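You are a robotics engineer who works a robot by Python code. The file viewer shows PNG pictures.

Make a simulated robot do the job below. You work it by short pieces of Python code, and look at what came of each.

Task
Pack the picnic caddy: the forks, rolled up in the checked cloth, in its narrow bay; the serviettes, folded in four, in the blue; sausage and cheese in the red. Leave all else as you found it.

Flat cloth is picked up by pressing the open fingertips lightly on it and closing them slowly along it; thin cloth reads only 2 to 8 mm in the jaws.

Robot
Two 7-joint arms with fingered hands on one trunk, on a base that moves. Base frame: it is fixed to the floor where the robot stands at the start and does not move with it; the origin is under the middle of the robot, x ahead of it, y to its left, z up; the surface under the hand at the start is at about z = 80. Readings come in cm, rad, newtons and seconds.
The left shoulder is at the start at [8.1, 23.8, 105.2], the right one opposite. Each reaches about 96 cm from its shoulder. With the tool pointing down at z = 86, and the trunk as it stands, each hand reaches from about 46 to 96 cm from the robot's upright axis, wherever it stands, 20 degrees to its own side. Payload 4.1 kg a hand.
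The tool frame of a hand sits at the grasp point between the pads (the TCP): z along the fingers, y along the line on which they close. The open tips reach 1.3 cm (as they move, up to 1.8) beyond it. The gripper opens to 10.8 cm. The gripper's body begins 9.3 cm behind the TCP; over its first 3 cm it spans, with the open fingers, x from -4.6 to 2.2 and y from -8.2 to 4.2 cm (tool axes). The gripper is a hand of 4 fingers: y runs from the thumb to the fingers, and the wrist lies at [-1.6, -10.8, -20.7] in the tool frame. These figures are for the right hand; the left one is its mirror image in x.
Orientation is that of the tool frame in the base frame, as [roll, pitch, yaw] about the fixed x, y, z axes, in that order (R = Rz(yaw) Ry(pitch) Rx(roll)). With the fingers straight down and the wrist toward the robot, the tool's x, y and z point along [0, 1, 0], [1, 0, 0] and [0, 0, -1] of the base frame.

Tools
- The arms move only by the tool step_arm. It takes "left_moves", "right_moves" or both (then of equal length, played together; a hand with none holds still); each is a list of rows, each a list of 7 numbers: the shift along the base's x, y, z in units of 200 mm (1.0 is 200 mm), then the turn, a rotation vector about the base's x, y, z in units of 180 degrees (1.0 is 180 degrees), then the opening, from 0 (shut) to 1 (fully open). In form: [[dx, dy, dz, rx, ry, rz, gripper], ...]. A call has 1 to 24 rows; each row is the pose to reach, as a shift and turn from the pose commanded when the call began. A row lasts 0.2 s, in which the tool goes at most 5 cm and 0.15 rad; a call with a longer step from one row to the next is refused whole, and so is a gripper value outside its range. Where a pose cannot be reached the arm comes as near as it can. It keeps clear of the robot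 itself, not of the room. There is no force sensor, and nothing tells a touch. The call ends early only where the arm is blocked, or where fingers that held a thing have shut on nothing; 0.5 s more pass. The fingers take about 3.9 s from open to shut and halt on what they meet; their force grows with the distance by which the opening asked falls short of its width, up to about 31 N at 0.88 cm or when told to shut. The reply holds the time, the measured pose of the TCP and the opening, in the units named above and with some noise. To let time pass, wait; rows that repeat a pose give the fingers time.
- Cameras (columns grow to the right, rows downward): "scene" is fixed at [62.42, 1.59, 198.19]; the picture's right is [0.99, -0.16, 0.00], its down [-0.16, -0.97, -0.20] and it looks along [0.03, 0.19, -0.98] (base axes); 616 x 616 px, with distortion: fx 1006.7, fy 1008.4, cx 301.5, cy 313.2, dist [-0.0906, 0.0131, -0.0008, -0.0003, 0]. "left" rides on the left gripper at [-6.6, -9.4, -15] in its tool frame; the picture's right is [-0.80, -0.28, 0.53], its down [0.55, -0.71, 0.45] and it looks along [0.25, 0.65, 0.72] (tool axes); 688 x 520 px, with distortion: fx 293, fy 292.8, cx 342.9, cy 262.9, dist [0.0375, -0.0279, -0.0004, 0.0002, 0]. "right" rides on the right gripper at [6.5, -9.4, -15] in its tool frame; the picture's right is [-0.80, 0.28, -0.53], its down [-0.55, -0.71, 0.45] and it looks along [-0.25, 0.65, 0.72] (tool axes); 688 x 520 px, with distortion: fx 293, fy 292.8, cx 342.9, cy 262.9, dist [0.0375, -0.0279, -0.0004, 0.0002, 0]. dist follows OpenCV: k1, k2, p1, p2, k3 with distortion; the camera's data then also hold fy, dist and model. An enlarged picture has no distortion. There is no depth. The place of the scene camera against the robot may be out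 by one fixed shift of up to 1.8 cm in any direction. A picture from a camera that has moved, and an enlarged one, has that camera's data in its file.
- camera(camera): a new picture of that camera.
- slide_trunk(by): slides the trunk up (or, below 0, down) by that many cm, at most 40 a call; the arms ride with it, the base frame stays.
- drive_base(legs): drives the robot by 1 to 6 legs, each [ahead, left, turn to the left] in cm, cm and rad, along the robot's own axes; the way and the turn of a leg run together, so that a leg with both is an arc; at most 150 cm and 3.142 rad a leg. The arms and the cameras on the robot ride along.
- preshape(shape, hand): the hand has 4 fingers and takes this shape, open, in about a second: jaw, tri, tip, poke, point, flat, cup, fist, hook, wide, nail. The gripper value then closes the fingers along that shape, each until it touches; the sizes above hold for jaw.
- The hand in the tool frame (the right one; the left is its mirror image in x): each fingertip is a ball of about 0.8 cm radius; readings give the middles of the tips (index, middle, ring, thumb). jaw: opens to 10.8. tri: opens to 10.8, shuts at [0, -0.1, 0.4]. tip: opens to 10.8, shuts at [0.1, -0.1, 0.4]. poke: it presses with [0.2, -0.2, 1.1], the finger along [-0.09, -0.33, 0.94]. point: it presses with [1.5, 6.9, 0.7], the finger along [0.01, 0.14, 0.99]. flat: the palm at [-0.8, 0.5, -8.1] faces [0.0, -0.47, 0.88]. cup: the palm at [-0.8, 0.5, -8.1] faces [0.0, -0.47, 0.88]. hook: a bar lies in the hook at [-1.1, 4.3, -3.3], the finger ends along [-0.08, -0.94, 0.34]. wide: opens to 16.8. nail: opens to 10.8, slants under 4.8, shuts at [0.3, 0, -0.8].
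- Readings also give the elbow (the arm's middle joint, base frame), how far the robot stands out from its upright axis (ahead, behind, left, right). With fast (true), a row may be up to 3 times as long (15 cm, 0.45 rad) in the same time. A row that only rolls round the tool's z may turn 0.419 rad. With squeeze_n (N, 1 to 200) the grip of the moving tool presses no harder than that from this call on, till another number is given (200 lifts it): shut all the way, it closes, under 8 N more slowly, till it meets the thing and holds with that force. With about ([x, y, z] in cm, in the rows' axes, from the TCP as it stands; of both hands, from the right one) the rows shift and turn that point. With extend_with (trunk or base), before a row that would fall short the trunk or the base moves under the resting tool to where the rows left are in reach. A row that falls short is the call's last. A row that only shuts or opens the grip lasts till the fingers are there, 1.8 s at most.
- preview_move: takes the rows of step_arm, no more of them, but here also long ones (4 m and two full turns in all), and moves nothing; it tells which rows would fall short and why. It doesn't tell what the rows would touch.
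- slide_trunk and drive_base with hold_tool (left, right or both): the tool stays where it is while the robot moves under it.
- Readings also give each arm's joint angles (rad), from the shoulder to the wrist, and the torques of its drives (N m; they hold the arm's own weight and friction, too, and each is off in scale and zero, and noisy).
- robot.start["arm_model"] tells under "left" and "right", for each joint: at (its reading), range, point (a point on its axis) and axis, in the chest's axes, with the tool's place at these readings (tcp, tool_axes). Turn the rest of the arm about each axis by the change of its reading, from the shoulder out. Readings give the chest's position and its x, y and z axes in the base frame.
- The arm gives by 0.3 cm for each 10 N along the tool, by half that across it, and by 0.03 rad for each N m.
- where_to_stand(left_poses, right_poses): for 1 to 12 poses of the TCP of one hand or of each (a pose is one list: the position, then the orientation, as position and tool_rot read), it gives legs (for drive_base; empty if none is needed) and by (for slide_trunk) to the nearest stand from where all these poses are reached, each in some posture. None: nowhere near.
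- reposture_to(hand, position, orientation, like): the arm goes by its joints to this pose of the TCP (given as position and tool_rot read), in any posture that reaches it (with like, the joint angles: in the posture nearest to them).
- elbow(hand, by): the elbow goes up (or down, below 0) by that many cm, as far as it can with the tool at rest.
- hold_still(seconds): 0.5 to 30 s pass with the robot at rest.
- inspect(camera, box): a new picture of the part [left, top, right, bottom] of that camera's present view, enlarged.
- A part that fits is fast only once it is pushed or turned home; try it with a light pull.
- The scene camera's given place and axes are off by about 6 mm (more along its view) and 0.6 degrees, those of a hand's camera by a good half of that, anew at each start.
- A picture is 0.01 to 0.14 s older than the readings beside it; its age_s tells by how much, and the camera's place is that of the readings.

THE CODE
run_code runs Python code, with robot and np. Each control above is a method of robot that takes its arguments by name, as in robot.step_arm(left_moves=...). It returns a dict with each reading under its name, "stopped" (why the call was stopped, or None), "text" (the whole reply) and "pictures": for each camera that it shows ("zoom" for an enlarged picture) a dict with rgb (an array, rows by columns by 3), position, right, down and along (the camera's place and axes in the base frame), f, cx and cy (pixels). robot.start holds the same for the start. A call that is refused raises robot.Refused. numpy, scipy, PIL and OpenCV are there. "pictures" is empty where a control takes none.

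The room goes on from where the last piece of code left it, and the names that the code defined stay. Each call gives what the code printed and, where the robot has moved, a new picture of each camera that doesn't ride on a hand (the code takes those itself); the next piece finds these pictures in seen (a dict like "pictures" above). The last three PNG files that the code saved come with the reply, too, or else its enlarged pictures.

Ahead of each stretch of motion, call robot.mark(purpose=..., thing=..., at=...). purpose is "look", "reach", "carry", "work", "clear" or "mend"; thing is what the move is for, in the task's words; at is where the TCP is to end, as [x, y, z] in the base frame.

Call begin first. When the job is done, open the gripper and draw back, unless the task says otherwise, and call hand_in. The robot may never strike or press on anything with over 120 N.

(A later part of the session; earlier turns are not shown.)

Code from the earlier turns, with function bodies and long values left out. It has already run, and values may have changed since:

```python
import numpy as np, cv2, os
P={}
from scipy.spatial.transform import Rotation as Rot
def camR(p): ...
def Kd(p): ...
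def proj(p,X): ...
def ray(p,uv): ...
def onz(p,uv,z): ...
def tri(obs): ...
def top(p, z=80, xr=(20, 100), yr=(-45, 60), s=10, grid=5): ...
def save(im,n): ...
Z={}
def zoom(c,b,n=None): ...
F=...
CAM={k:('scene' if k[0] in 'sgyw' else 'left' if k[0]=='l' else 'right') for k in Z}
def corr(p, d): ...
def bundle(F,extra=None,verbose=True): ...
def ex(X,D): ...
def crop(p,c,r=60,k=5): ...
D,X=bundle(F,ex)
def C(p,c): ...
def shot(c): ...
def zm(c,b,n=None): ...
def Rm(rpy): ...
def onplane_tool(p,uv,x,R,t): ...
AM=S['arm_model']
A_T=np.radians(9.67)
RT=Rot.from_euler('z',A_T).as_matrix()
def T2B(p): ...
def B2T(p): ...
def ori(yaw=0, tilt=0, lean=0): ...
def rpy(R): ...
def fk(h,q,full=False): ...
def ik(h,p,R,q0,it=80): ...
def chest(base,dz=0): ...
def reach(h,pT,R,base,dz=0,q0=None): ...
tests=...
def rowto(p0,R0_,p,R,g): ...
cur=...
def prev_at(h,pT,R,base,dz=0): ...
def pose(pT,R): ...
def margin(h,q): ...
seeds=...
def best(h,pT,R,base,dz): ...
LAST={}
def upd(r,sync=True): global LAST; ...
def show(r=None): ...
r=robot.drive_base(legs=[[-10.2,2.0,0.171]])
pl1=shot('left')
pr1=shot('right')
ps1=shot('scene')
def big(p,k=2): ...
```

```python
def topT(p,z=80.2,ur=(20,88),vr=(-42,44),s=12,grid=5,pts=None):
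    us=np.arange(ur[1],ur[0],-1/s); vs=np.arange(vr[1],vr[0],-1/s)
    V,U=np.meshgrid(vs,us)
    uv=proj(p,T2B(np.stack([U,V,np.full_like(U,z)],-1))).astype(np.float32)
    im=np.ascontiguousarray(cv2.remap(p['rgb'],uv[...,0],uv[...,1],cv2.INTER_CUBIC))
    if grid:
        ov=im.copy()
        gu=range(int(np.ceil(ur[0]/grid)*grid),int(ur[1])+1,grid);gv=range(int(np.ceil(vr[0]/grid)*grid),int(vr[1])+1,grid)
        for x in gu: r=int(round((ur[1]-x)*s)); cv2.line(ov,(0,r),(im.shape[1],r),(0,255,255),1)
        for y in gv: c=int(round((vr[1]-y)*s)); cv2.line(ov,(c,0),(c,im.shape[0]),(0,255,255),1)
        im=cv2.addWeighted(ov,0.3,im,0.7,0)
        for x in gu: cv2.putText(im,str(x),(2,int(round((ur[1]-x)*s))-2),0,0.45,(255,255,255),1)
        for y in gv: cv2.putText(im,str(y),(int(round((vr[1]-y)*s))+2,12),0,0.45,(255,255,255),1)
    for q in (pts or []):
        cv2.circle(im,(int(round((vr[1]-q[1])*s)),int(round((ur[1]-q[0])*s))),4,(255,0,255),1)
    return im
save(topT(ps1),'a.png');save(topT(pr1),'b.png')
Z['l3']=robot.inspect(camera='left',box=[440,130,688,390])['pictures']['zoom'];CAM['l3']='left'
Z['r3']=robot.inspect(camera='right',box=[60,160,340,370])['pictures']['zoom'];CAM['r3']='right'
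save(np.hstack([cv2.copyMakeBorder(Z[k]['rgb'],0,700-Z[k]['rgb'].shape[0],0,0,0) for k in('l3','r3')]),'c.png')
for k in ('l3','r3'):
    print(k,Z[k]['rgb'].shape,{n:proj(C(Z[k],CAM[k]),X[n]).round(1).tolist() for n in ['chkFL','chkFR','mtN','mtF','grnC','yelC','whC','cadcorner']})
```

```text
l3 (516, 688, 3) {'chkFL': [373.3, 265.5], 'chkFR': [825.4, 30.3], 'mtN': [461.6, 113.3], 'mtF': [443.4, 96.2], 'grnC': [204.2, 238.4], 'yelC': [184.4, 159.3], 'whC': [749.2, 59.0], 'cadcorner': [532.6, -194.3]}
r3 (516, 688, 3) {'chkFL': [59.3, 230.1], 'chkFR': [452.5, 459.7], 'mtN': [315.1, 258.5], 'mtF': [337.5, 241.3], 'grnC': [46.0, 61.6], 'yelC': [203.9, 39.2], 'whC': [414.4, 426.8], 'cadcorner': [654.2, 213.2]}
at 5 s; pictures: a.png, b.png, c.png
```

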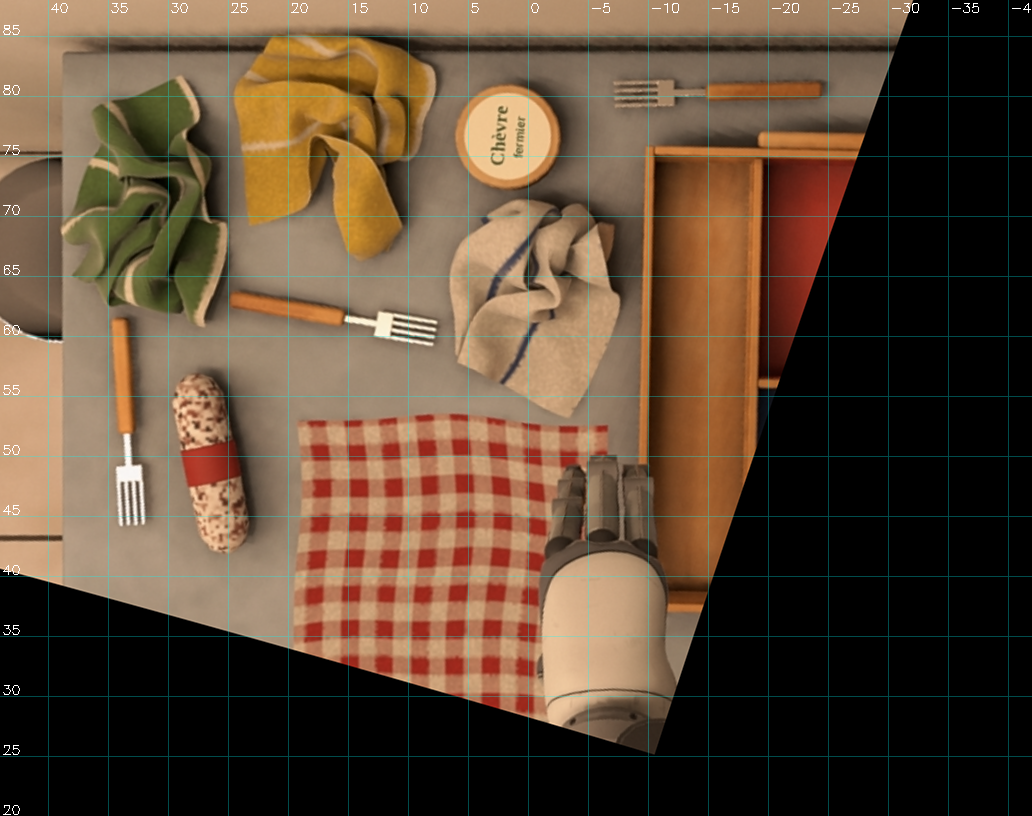

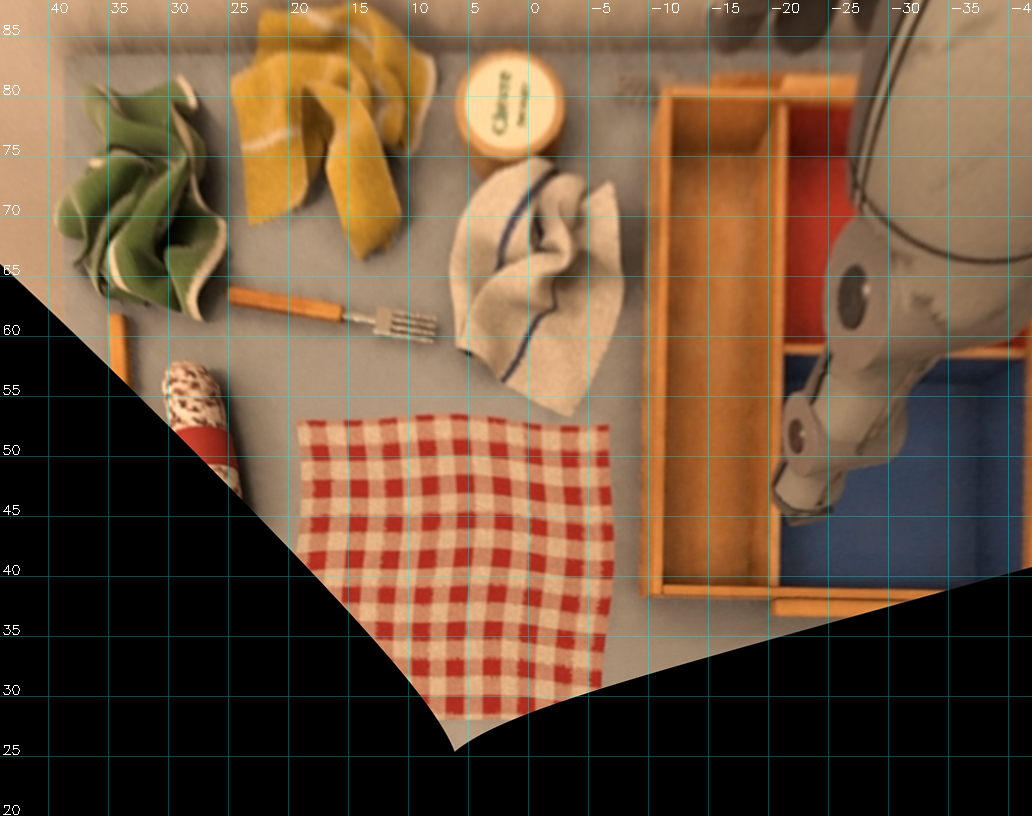

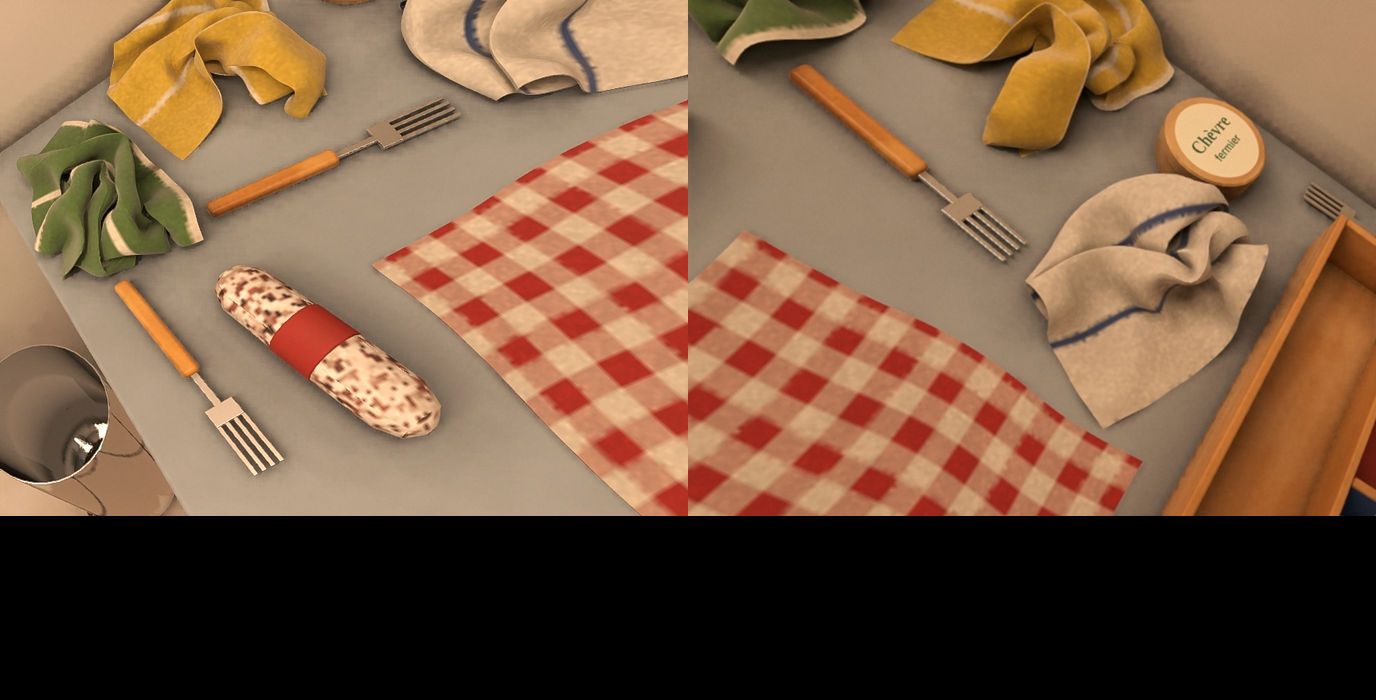

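```python
for n,uv in {'chkFL':(372,265),'mtN':(461,115),'mtF':(443,97),'grnC':(203,239),'yelC':(184,160)}.items(): F[n]['l3']=uv
for n,uv in {'chkFL':(59,230),'chkFR':(454,463),'mtN':(316,261),'mtF':(338,243),'grnC':(47,65),'yelC':(203,40),'whC':(417,427),'cadcorner':(654,213)}.items(): F[n]['r3']=uv
D,X=bundle(F,ex)
from scipy.interpolate import PchipInterpolator, CubicHermiteSpline
GAP={'left':10.8,'right':10.8}; GMAX={'left':10.8,'right':10.8}
def W(p=None,R=None,g=None,v=18,T=0): return dict(p=p,R=R,g=g,v=v,T=T)
def plan(left=None,right=None):
    H={h:w for h,w in (('left',left),('right',right)) if w}
    n=max(len(w) for w in H.values());K={}
    dur=np.zeros(n)
    for h,w in H.items():
        w=list(w)+[W()]*(n-len(w))
        p,R=cur[h];g=GAP[h];rows=[np.r_[p,0,0,0,g]];Rs=cur[h][1]
        for i,k in enumerate(w):
            p2=p if k['p'] is None else T2B(k['p']);R2=R if k['R'] is None else k['R'];g2=g if k['g'] is None else k['g']
            d=max(np.linalg.norm(p2-p)/k['v'],Rot.from_matrix(R2@R.T).magnitude()/0.55,abs(g2-g)/2.6,k['T'],0.05)
            dur[i]=max(dur[i],d);p,R,g=p2,R2,g2
            rows.append(np.r_[p,Rot.from_matrix(R@Rs.T).as_rotvec(),g])
        K[h]=np.array(rows)
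    dur[0]+=0.1;dur[-1]+=0.1
    t=np.r_[0,np.cumsum(dur)];N=max(1,int(np.ceil(t[-1]/0.2-1e-6)))
    sp={}
    for h in K:
        dv=PchipInterpolator(t,K[h]).derivative()(t) if n>1 else np.array([(K[h][1]-K[h][0])/t[1]]*2)
        dv[0]=0.5*(K[h][1]-K[h][0])/dur[0];dv[-1]=0.3*(K[h][-1]-K[h][-2])/dur[-1]
        sp[h]=CubicHermiteSpline(t,K[h],dv)
    while True:
        ts=np.linspace(0,t[-1],N+1);out={};ok=True
        for h in K:
            y=sp[h](ts);Rs=Rot.from_rotvec(y[:,3:6])*Rot.from_matrix(cur[h][1])
            if np.linalg.norm(np.diff(y[:,:3],axis=0),axis=1).max()>4.85 or (Rs[1:]*Rs[:-1].inv()).magnitude().max()>0.145: ok=False
            out[h]=[(y[i,:3],Rs[i].as_matrix(),float(np.clip(y[i,6],0,GMAX[h]))) for i in range(1,N+1)]
        if ok: return out
        N+=1
def rows_of(h,seq): return [[float(v) for v in rowto(*cur[h],p,R,min(1,g/GMAX[h]))] for p,R,g in seq]
def pv(left=None,right=None,pl=None):
    pl=pl or plan(left,right);N=len(next(iter(pl.values())))
    idx=np.unique(np.round(np.linspace(0,N-1,min(N,24))).astype(int))
    r=robot.preview_move(**{h+'_moves':rows_of(h,[s[i] for i in idx]) for h,s in pl.items()})
    ok='every row is in reach' in r['text'] and 'fall short' not in r['text']
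    return ok,N,r['text']
def go(left=None,right=None,check=True,quiet=False,**kw):
    pl=plan(left,right);N=len(next(iter(pl.values())))
    if check:
        ok,_,txt=pv(pl=pl)
        if not ok: print('NOT MOVED:',txt); raise RuntimeError('out of reach')
    nc=int(np.ceil(N/24));b=np.round(np.linspace(0,N,nc+1)).astype(int)
    for a,e in zip(b[:-1],b[1:]):
        r=robot.step_arm(**{h+'_moves':rows_of(h,s[a:e]) for h,s in pl.items()},**kw)
        upd(r,sync=False)
        for h,s in pl.items(): cur[h]=(s[e-1][0],s[e-1][1]);GAP[h]=s[e-1][2]
        if r['stopped']:
            upd(r);print(r['text']);raise RuntimeError('stopped: '+str(r['stopped']))
    if not quiet:
        for h in pl: print(h,'N',N,'t',r['time'],'T',B2T(r[h+'_position']),'err',B2T(np.array(r[h+'_position'])-cur[h][0]),'rerr',(Rot.from_matrix(Rm(r[h+'_tool_rot'])@cur[h][1].T).as_rotvec()@RT*57.3).round(1),'gap',r[h+'_finger_gap'],'q',np.array(r[h+'_joint angles']))
    return r
def tips(h,r=None):
    r=r or LAST
    return B2T(np.array(r[h+'_position'])+np.array(r[h+'_fingertips'])@Rm(r[h+'_tool_rot']).T)
def shape(s,h):
    r=robot.preshape(shape=s,hand=h);upd(r,sync=False);GMAX[h]=16.8 if s=='wide' else 10.8;GAP[h]=GMAX[h]
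    print(h,s,r[h+'_finger_gap'],r[h+'_fingertips'])
def mark(pu,th,pT): robot.mark(purpose=pu,thing=th,at=[round(float(v),1) for v in T2B(pT)])
print(B2T([[58.24,34.82,81],[58.07,25.28,81],[55.08,43.46,81],[45.78,41.38,81]]))
print(pv(left=[W([62,18,86],ori(-10.7),3),W([62,17.4,81.4]),W([55,14,88]),W([45,10,81.5],ori())]))
print(pv(right=[W([76,-15,96],ori(0,8),3),W([80,-16,90]),W([80.4,-16,81.4])]))
```

```text
[[-0.02  0.69 -0.47 -0.01  0.   -0.  ]
 [ 0.01 -0.11  0.05  0.    0.   -0.  ]
 [-0.08  0.07 -0.08  0.   -0.   -0.  ]]
cheese_e [74.72 15.23 83.77] {'s1': [0.2, 0.0], 'l1': [-0.4, -0.8], 'r1': [-0.9, 1.0]}
tineN [79.24  6.08 80.82] {'s1': [0.2, -0.1], 'l1': [0.2, -0.9], 'r1': [-1.0, -0.3]}
tineF [81.1   6.43 80.9 ] {'s1': [0.3, 0.3], 'l1': [-0.1, 0.4], 'r1': [-0.4, 0.3]}
cadcorner [75.64  2.8  86.49] {'s1': [-0.5, 0.4], 'l1': [0.2, 0.9], 'r1': [0.8, -3.3], 'r3': [0.6, 0.5]}
chkFL [49.06 27.7  80.48] {'s2': [-0.6, -0.6], 'l2': [-0.3, -0.4], 'l3': [0.5, 0.1], 'r3': [0.1, 0.6]}
grnC [55.49 36.23 81.58] {'s2': [0.8, 0.5], 'l2': [-0.1, 0.2], 'l3': [0.7, 0.3], 'r3': [-0.4, -0.7]}
yelC [64.33 34.26 80.53] {'s2': [-0.4, -0.8], 'l2': [0.1, -0.0], 'l3': [-0.1, -0.2], 'r3': [0.6, 0.6]}
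mtN [57.19 17.61 80.83] {'s2': [1.2, 0.2], 'l2': [0.6, 1.1], 'l3': [-0.0, -0.7], 'r3': [-0.4, -0.8]}
mtF [59.11 17.59 80.91] {'s2': [0.0, 0.2], 'l2': [-0.1, -0.2], 'r2': [-0.2, 0.5], 'l3': [-0.3, -0.2], 'r3': [0.2, -0.4]}
mhN [57.09 22.53 80.99] {'s2': [-0.4, 0.5], 'l2': [-0.4, -0.1]}
mhF [59.14 22.5  80.93] {'s2': [0.1, -0.1], 'l2': [0.1, 0.0]}
whC [53.02  5.45 80.61] {'white': [0.5, 0.9], 'r2': [-0.4, -0.5], 'r3': [-0.8, 0.5]}
chkFR [52.95  2.22 80.48] {'white': [-0.3, -0.1], 'r2': [0.3, 0.5], 'r3': [-0.0, -2.3]}
whD [69.04  5.7  85.54] {'white': [-0.7, -1.5], 'r2': [1.9, 0.4]}
[[63.26 24.54 81.  ]
 [61.49 15.17 81.  ]
 [61.6  33.59 81.  ]
 [52.08 33.1  81.  ]]
(True, 24, 'every row is in reach\nleft fingertips at the last pose, as now bent (base frame): [[48.6, 17.5, 81.3], [48.4, 19.3, 81.3], [48.1, 21.1, 81.7], [36.3, 17.0, 81.4]]')
(True, 21, 'every row is in reach\nright fingertips at the last pose, as now bent (base frame): [[87.6, -0.5, 82.0], [88.0, -2.3, 82.0], [88.3, -4.1, 82.4], [75.9, -4.1, 80.5]]')
at 5 s; pictures: scene
```

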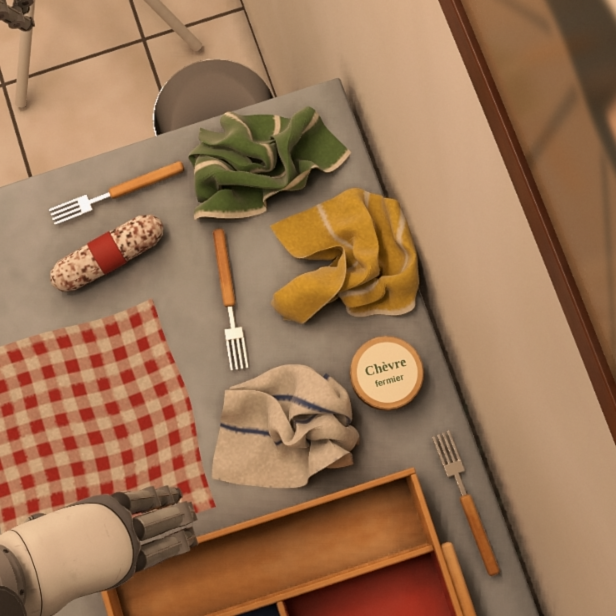

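```python
mark('reach','forks',[61.9,17.4,85])
shape('tip','left');shape('tip','right')
r=go(left=[W([59.5,21,92],ori(-9),4.5),W([61.9,17.35,85],ori(-10.7),3.0,v=12)],right=[W([70,-14,101],ori(0,7,5),4),W([77.5,-15.5,94],ori(0,8,8),2.6,v=12)])
for h in ('left','right'): print(h,r[h+'_fingertips'],tips(h))
pl2=shot('left');pr2=shot('right')
save(big(pl2),'a.png');save(big(pr2),'b.png')
s5=zm('scene',[330,400,546,616],'c.png')
```

```text
left tip 10.05 [[-0.09, 6.11, 0.27], [0.95, -0.26, -4.44], [2.77, -0.85, -5.56], [0.71, -6.11, 0.19]]
right tip 10.37 [[0.08, 5.8, 0.58], [-1.01, -0.4, -5.02], [-2.68, -0.76, -5.55], [-0.67, -6.1, 0.2]]
left N 19 t 11.6 T [61.67 17.28 85.16] err [-0.23 -0.07  0.16] rerr [-0.1  0.   0.2] gap 2.93 q [ 0.7   0.53 -0.76  1.66  0.44 -1.27  0.75]
right N 19 t 11.6 T [ 77.34 -15.49  94.14] err [-0.16  0.01  0.14] rerr [-0.  0.  0.] gap 2.55 q [ 1.29  0.64 -1.12  0.9  -2.3   0.93 -2.5 ]
left [[0.05, 2.21, 0.39], [1.04, -0.44, -5.04], [2.75, -0.78, -5.99], [0.09, -2.37, 0.37]] [[63.85 16.92 84.77]
 [61.43 18.39 90.2 ]
 [61.41 20.13 91.14]
 [59.35 17.79 84.79]]
right [[0.04, 1.88, 0.44], [-0.9, -0.39, -5.08], [-2.67, -0.72, -5.96], [-0.07, -2.08, 0.22]] [[ 79.26 -15.47  93.96]
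 [ 76.24 -15.69  99.19]
 [ 75.8  -17.33 100.26]
 [ 75.31 -15.63  93.65]]
at 12 s; pictures: scene, a.png, b.png, c.png
```

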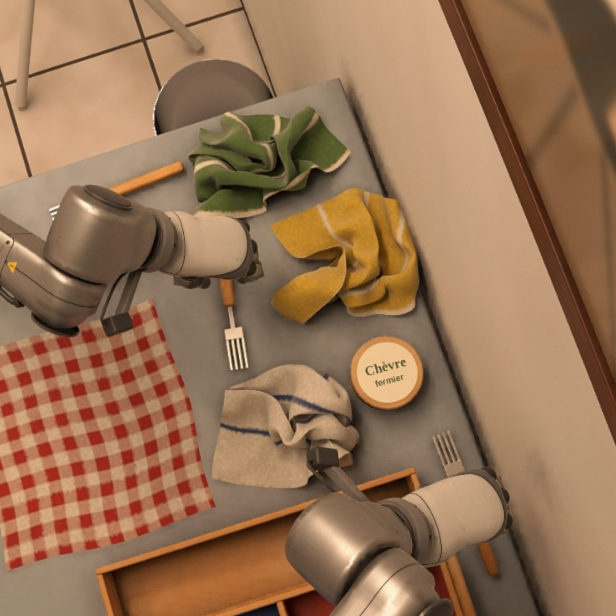

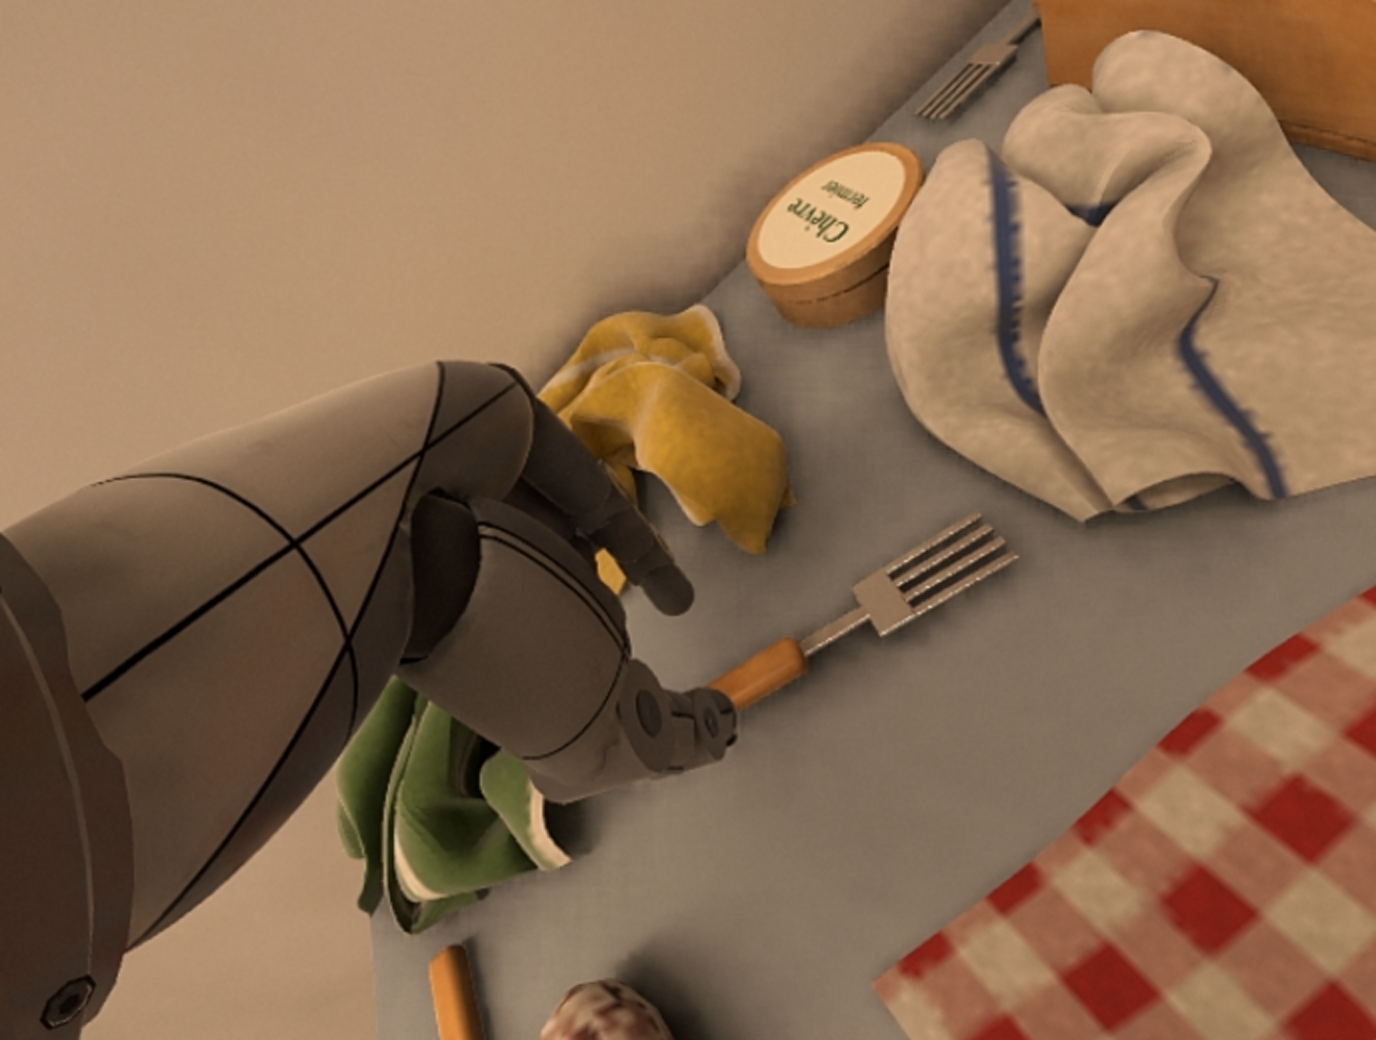

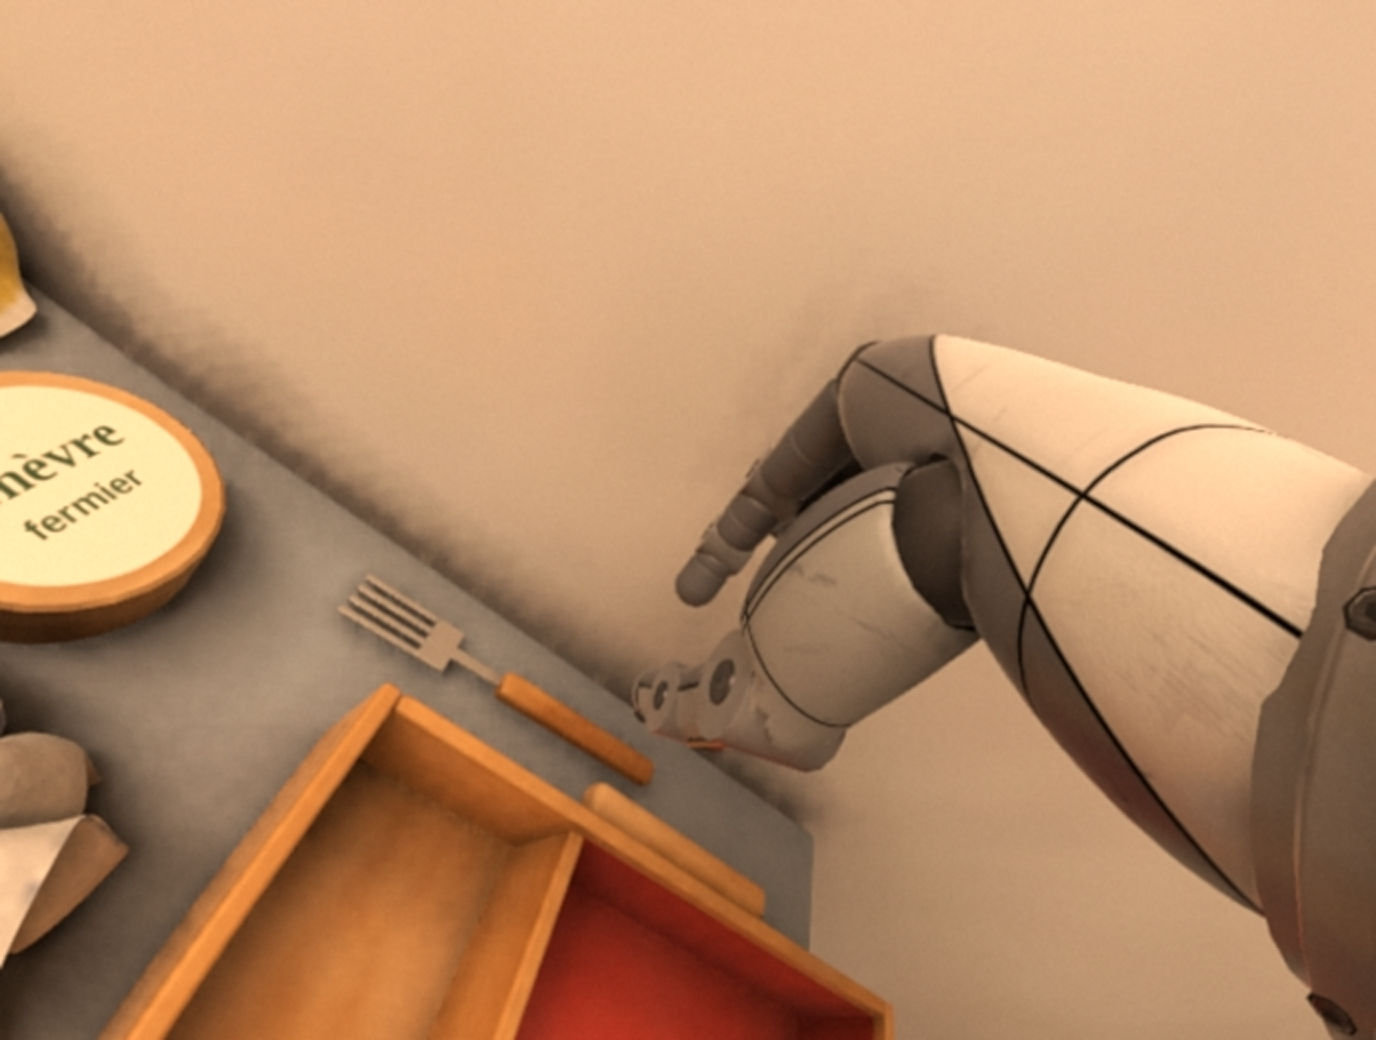

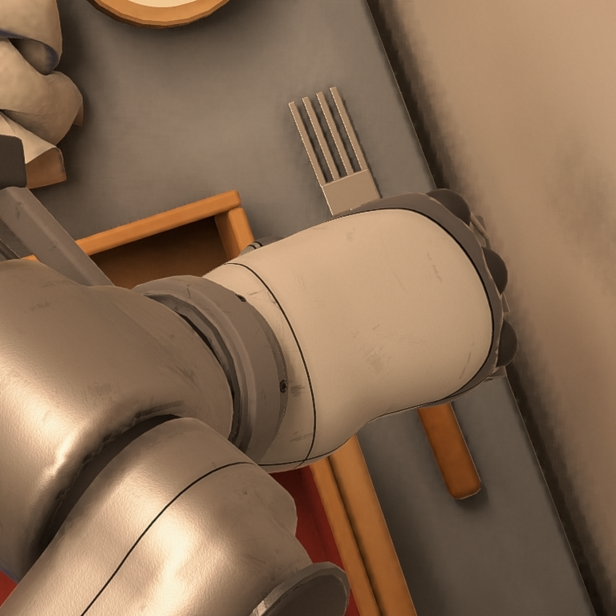

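```python
upd(LAST)
def raw(n,c,b,f=None):
    Z[n]=robot.inspect(camera=c,box=b)['pictures']['zoom'];CAM[n]=c
    if f: save(Z[n]['rgb'],f)
    return C(Z[n],c)
a=raw('l4','left',[250,220,530,430],'a.png')
b=raw('r4','right',[160,230,440,440],'b.png')
hs2=zm('scene',[160,195,280,315],'c.png')
print({n:proj(a,X[n]).round(1).tolist() for n in ['mtN','mtF','mhN','mhF']})
print({n:proj(b,X[n]).round(1).tolist() for n in ['tineN','tineF','cadcorner']})
```

```text
{'mtN': [632.3, 140.5], 'mtF': [586.2, 88.1], 'mhN': [465.8, 240.1], 'mhF': [431.4, 182.4]}
{'tineN': [26.6, 185.3], 'tineF': [60.2, 145.1], 'cadcorner': [87.3, 275.6]}
at 12 s; pictures: a.png, b.png, c.png
```

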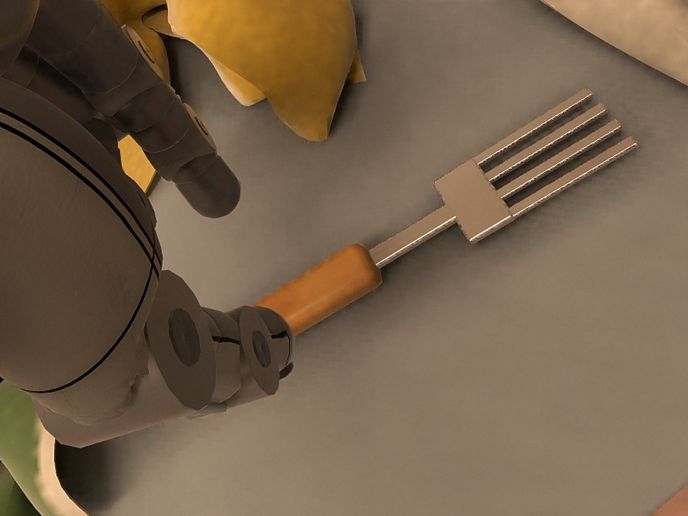

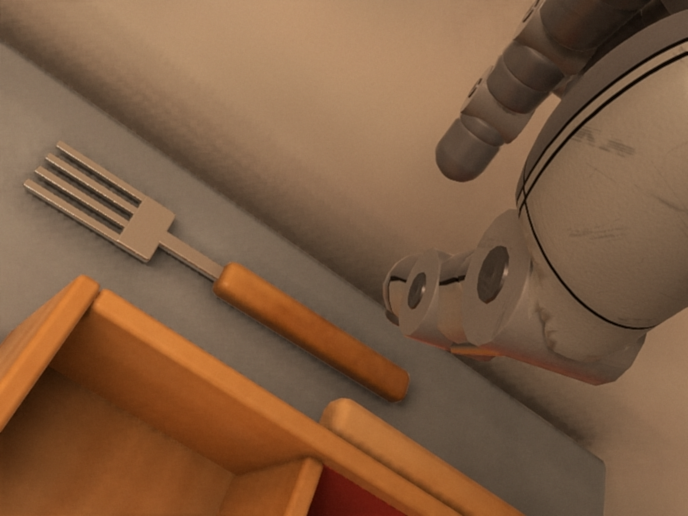

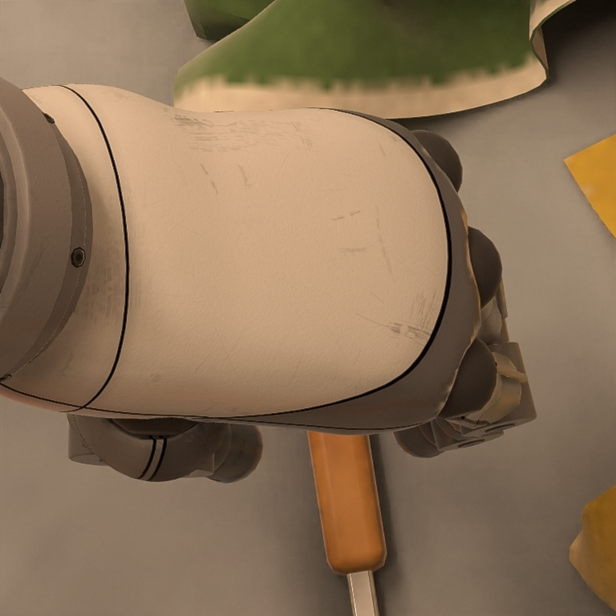

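```python
for n,uv in {'mtN':(633,139),'mtF':(587,90),'mhN':(469,239),'mhF':(434,183)}.items(): F[n]['l4']=uv
for n,uv in {'tineN':(27,182),'tineF':(58,144),'cadcorner':(83,276)}.items(): F[n]['r4']=uv
D,X=bundle(F,ex,False);print(D.round(4).tolist());print({n:B2T(v).round(2).tolist() for n,v in X.items()})
a=C(Z['l4'],'left');b=C(Z['r4'],'right')
Rl=Rm(LAST['left_tool_rot']);pl=np.array(LAST['left_position']);Rr=Rm(LAST['right_tool_rot']);prr=np.array(LAST['right_position'])
for n,ua,ub in [('iPIP',(497,430),(145,50)),('iDIP',(472,442),(201,125))]:
    Xp,e=tri([(hs2,ua),(a,ub)]); print(n,(Xp-pl)@Rl,e)
for xx in (-0.4,-0.7,-1.0):
    print(xx,'left MCP disc, rim; IP disc, rim',onplane_tool(a,[(183,337),(200,408),(262,347),(272,395)],xx,Rl,pl)[:,1:].tolist().__repr__()[:0],onplane_tool(a,[(183,337),(200,408),(262,347),(272,395)],xx,Rl,pl)[:,1:].ravel())
    print(xx,'right',onplane_tool(b,[(493,273),(480,343),(417,291),(409,335)],-xx,Rr,prr)[:,1:].ravel())
for zz in (-4.4,-5,): 
    v=ray(hs2,[(68,425),(70,460)])@Rl;o=(hs2['position']-pl)@Rl
    print('thumb back edge',o+v*((zz-o[2])/v[:,2])[:,None])
v=ray(hs2,[(501,265),(497,375),(462,175)])@Rl;print('knuckles',o+v*((-8.3-o[2])/v[:,2])[:,None])
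v=ray(hs2,[(536,418),(520,345)])@Rl;print('PIP outer',o+v*((-3.8-o[2])/v[:,2])[:,None])
print('caddy from r4',B2T(onz(b,[(83,276),(104,289),(320,424),(440,502)],86.45)),'bar',B2T(onz(b,[(340,399),(357,402),(518,515)],85.7)))
print('fork',B2T(onz(b,[(224,277),(407,383)],81.3)),'edge',B2T(onz(b,[(0,42),(380,303),(604,460),(604,515)],80.3)))
print('mid fork',B2T(onz(a,[(370,255),(265,315)],81.3)))
```

```text
[[-0.1745, 0.8043, -0.5436, -0.006, 0.0053, -0.0016], [0.005, -0.052, 0.0401, 0.0031, 0.0017, -0.0004], [-0.0359, 0.1251, -0.0171, 0.0026, -0.0047, -0.0043]]
{'cheese_e': [76.23, 2.5, 83.64], 'tineN': [79.2, -7.31, 80.7], 'tineF': [81.06, -7.26, 80.76], 'cadcorner': [75.02, -9.93, 86.34], 'chkFL': [52.96, 19.11, 80.3], 'grnC': [60.76, 26.48, 81.41], 'yelC': [69.16, 23.04, 80.37], 'mtN': [59.32, 7.77, 80.71], 'mtF': [61.2, 7.46, 80.76], 'mhN': [60.05, 12.62, 80.8], 'mhF': [62.06, 12.27, 80.73], 'whC': [53.16, -3.54, 80.45], 'chkFR': [52.56, -6.72, 80.3], 'whD': [69.02, -5.98, 85.42]}
iPIP [-1.24  3.94 -3.87] [0.0, 0.0]
iDIP [-0.81  3.33 -1.12] [0.02, 0.02]
-0.4 left MCP disc, rim; IP disc, rim  [-3.45 -4.21 -4.76 -4.27 -2.92 -1.05 -4.04 -1.35]
-0.4 right [-2.8  -3.91 -4.26 -4.15 -2.33 -0.74 -3.48 -1.13]
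-0.7 left MCP disc, rim; IP disc, rim  [-3.73 -4.74 -4.98 -4.79 -3.23 -1.73 -4.29 -2.01]
-0.7 right [-3.13 -4.46 -4.52 -4.69 -2.68 -1.45 -3.77 -1.82]
-1.0 left MCP disc, rim; IP disc, rim  [-4.02 -5.26 -5.2  -5.32 -3.54 -2.41 -4.55 -2.68]
-1.0 right [-3.46 -5.01 -4.78 -5.23 -3.04 -2.16 -4.07 -2.51]
thumb back edge [[ 0.11 -5.24 -4.4 ]
 [-0.67 -5.29 -4.4 ]]
thumb back edge [[-0.04 -5.18 -5.  ]
 [-0.81 -5.23 -5.  ]]
knuckles [[ 1.24  4.55 -8.3 ]
 [-1.1   4.13 -8.3 ]
 [ 3.31  4.01 -8.3 ]]
PIP outer [[-1.08  4.82 -3.8 ]
 [ 0.6   4.7  -3.8 ]]
caddy from r4 [[ 74.95  -9.91  86.45]
 [ 74.95 -10.56  86.45]
 [ 74.87 -18.17  86.45]
 [ 74.74 -23.31  86.45]] bar [[ 76.22 -18.97  85.7 ]
 [ 76.44 -19.62  85.7 ]
 [ 76.11 -27.56  85.7 ]]
fork [[ 79.99 -14.92  81.3 ]
 [ 80.54 -24.32  81.3 ]] edge [[ 83.44  -3.34  80.3 ]
 [ 83.69 -22.38  80.3 ]
 [ 83.75 -38.55  80.3 ]
 [ 81.1  -38.77  80.3 ]]
mid fork [[61.32 14.98 81.3 ]
 [62.03 18.56 81.3 ]]
at 12 s; pictures: none, as the robot has not moved
```

```python
ps=C(P['scene'],'scene')
print('wall',B2T(onz(ps,[(241.5,2.5),(275,96)],0)))
pl1c=C(robot.start and dict(pl1),'left') if 0 else pl1
print('wall from left cam',B2T(onz(pl1,[(232.5,446.5),(305,406),(382,364)],0)),'right',B2T(onz(pr1,[(416,432),(434,443.5)],0)))
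mark('reach','forks',[61.82,17.3,81.35])
r=go(left=[W([61.82,17.3,81.35],ori(-10.7),v=5)])
print(tips('left'),r['left_joint torques'])
r=go(left=[W(g=0)],squeeze_n=12)
print(r['left_fingertips'])
mark('carry','forks',[45.2,7.6,81.6])
r=go(left=[W([61.5,17.1,85],v=6)])
save(big(shot('left')),'a.png')
```

```text
wall [[84.53 94.66  0.  ]
 [84.51 71.89  0.  ]]
wall from left cam [[ 85.2  174.78   0.  ]
 [ 85.39 124.71   0.  ]
 [ 85.23  79.33   0.  ]] right [[  85.19 -115.88    0.  ]
 [  84.72 -128.81    0.  ]]
left N 5 t 13.1 T [61.86 17.37 81.35] err [0.04 0.07 0.  ] rerr [-0.1  0.1 -0.3] gap 2.94 q [ 0.67  0.5  -0.78  1.58  0.41 -1.19  0.73]
[[64.03 16.99 80.96]
 [61.63 18.48 86.39]
 [61.63 20.22 87.34]
 [59.55 17.91 80.98]] [20.95, 4.08, 7.37, 5.85, -1.34, 0.71, 0.05]
left N 7 t 16.0 T [61.85 17.32 81.31] err [ 0.03  0.02 -0.04] rerr [-0.1  0.1 -0.3] gap 1.29 q [ 0.67  0.5  -0.78  1.58  0.41 -1.19  0.73]
[[-0.13, 1.34, 0.41], [0.95, -0.3, -6.31], [2.74, -0.62, -7.01], [-0.12, -1.18, 0.27]]
left N 5 t 17.5 T [61.57 17.13 84.98] err [ 0.07  0.03 -0.02] rerr [-0.1  0.1 -0.3] gap 1.29 q [ 0.7   0.53 -0.77  1.66  0.45 -1.27  0.75]
at 17 s; pictures: scene, a.png
```

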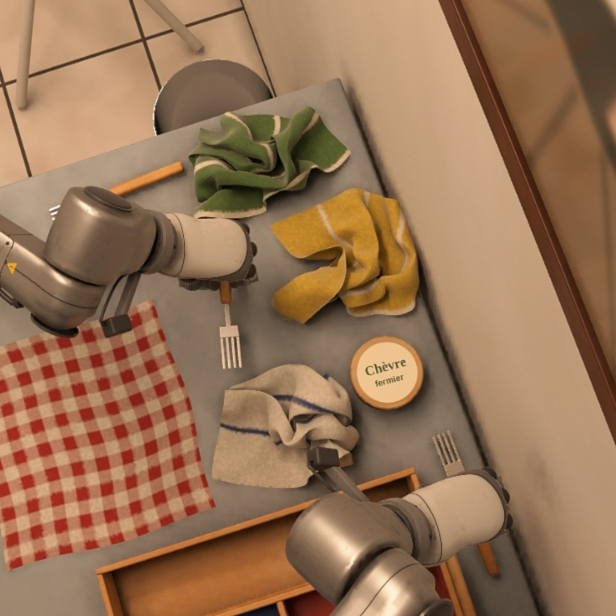

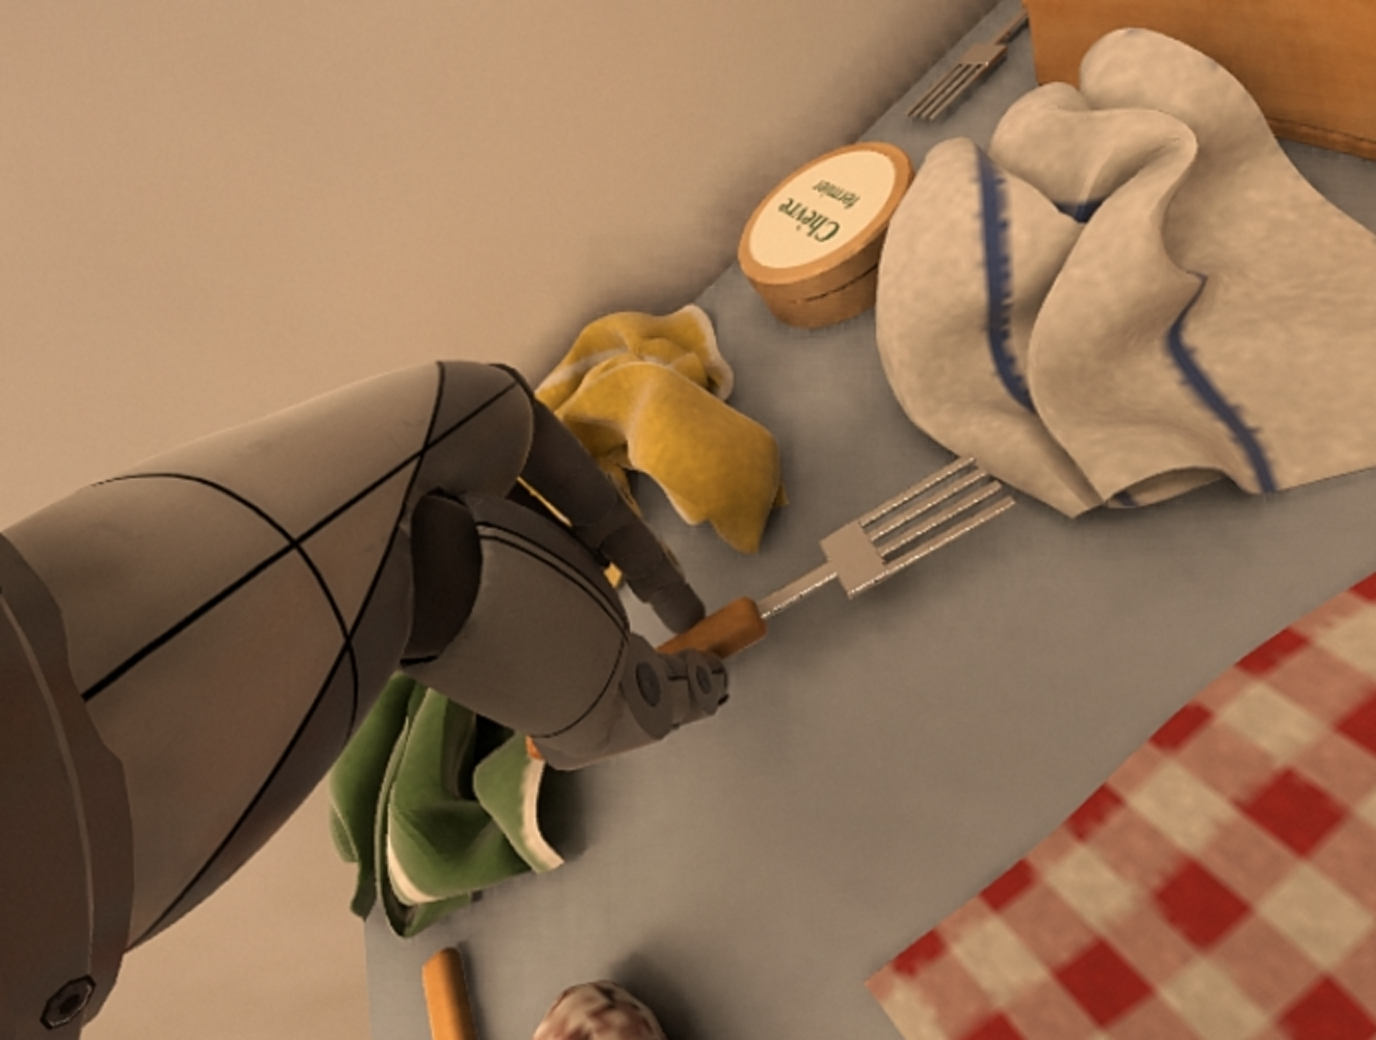

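```python
pa=shot('left');sc=seen['scene'];sc=C(sc,'scene')
Xt,e=tri([(pa,(497,239.5)),(sc,(232,367.5))]);print(B2T(Xt),e)
d=B2T(Xt)-B2T(LAST['left_position']);ang=np.degrees(np.arctan2(d[0],-d[1]));print('fork angle',ang,d)
yaw=-10.7-ang
r=go(left=[W([52,11.5,86],ori(yaw*0.8-2)),W([45.2,7.6,83.2],ori(yaw),v=14),W([45.2,7.6,81.7],v=5)])
mark('clear','forks',[47,12,88])
r=go(left=[W(g=2.8)],quiet=True)
r=go(left=[W([45.2,7.8,85],v=10)])
mark('reach','forks',[54.3,33.2,85.5])
r=go(left=[W([49,22,91],ori(-45)),W([54.3,33.2,85.5],ori(-87),2.8)])
save(big(shot('left')),'a.png')
```

```text
[59.47  7.43 84.54] [0.05, 0.05]
fork angle -12.245589904786973 [-2.11 -9.7  -0.44]
left N 9 t 19.5 T [45.29  7.59 81.69] err [ 0.09 -0.01 -0.01] rerr [ 0.1 -0.2 -0.2] gap 1.29 q [ 0.48  0.35 -0.96  1.98  0.   -1.64  1.15]
left N 3 t 22.8 T [45.23  7.79 85.02] err [ 0.03 -0.01  0.02] rerr [ 0.1 -0.2 -0.1] gap 2.79 q [ 0.52  0.36 -0.94  2.05  0.04 -1.73  1.14]
left N 16 t 27.2 T [54.31 33.23 85.53] err [0.01 0.03 0.03] rerr [-0.3 -0.3 -0.4] gap 2.81 q [ 0.74  0.92 -0.65  1.5   1.7  -1.31 -1.06]
at 27 s; pictures: scene, a.png
```

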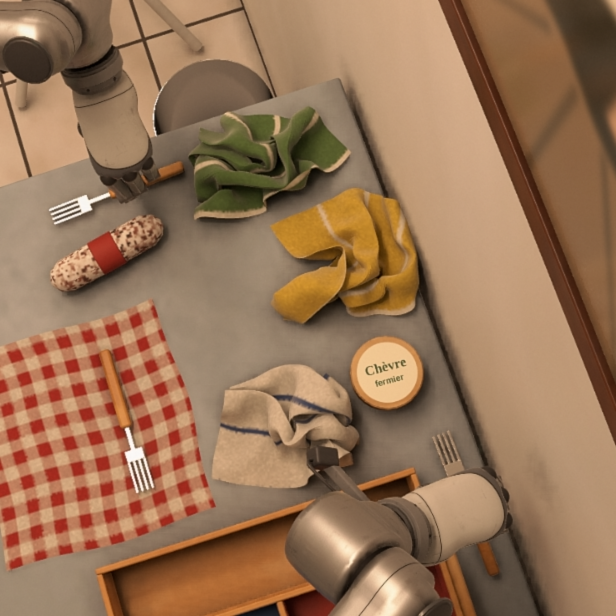

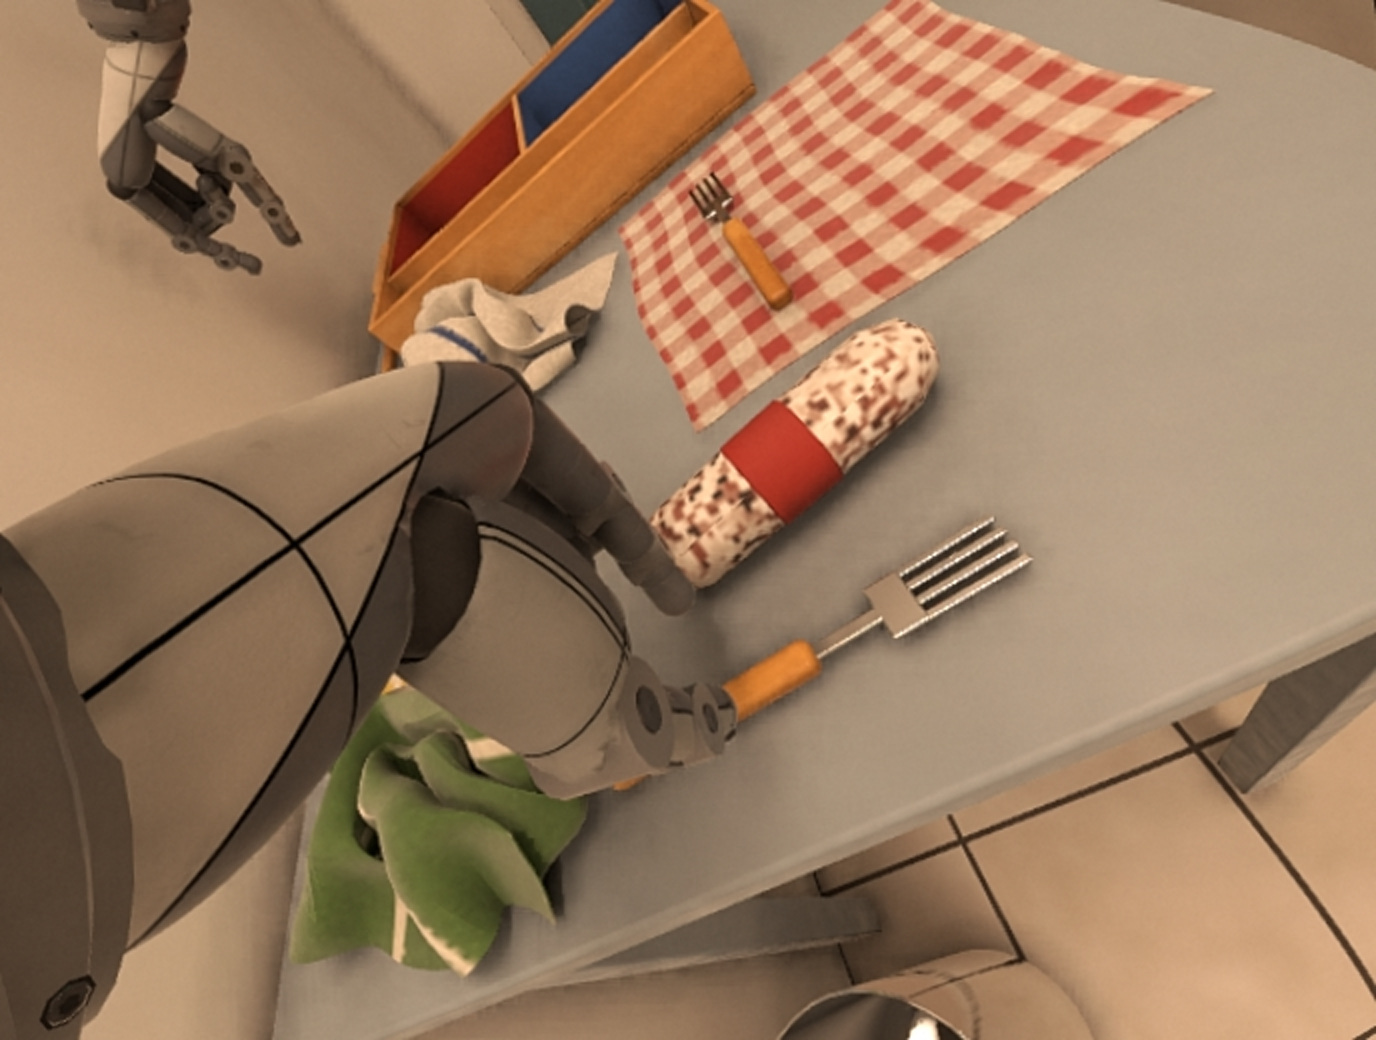

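```python
pl5=shot('left')
h5=zm('left',[20,10,190,150],'a.png')
Rr=Rm(LAST['right_tool_rot']);prr=np.array(LAST['right_position'])
# rectify onto the right tool's y-z plane
def toolplane(p,R,t,x=0,yr=(-9,8),zr=(-13,3),s=50):
    ys=np.arange(yr[0],yr[1],1/s);zs=np.arange(zr[0],zr[1],1/s);Yy,Zz=np.meshgrid(ys,zs)
    uv=proj(p,t+np.stack([np.full_like(Yy,x),Yy,Zz],-1)@R.T).astype(np.float32)
    im=np.ascontiguousarray(cv2.remap(p['rgb'],uv[...,0],uv[...,1],cv2.INTER_CUBIC));ov=im.copy()
    for y in range(yr[0],yr[1]): c=int((y-yr[0])*s);cv2.line(ov,(c,0),(c,im.shape[0]),(0,255,255),1);cv2.putText(ov,str(y),(c+2,14),0,.5,(255,255,255),2)
    for z in range(zr[0],zr[1]): c=int((z-zr[0])*s);cv2.line(ov,(0,c),(im.shape[1],c),(0,255,255),1);cv2.putText(ov,str(z),(2,c-2),0,.5,(255,255,255),2)
    return cv2.addWeighted(ov,.4,im,.6,0)
save(toolplane(h5,Rr,prr),'b.png')
print(LAST['right_fingertips'],LAST['right_finger_gap'])
print('cloth NL, FL, FR',B2T(onz(pl5,[(607,46),(350,215),(309.5,115.5)],80.3)),'front edge',B2T(onz(pl5,[(580,2),(687,35)],80.1)))
print('left fork',B2T(onz(pl5,[(407,327),(506,270)],80.8)))
sc=C(seen['scene'],'scene')
save(topT(sc,z=80.7,ur=(25,65),vr=(-12,40),s=20),'c.png')
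```

```text
[[0.04, 1.88, 0.44], [-0.9, -0.39, -5.08], [-2.67, -0.72, -5.96], [-0.07, -2.08, 0.22]] 2.55
cloth NL, FL, FR [[27.95 19.96 80.3 ]
 [52.72 19.06 80.3 ]
 [52.57 -6.2  80.3 ]] front edge [[24.47 12.57 80.1 ]
 [24.24 23.48 80.1 ]]
left fork [[51.9  33.22 80.8 ]
 [44.38 32.9  80.8 ]]
at 27 s; pictures: a.png, b.png, c.png
```

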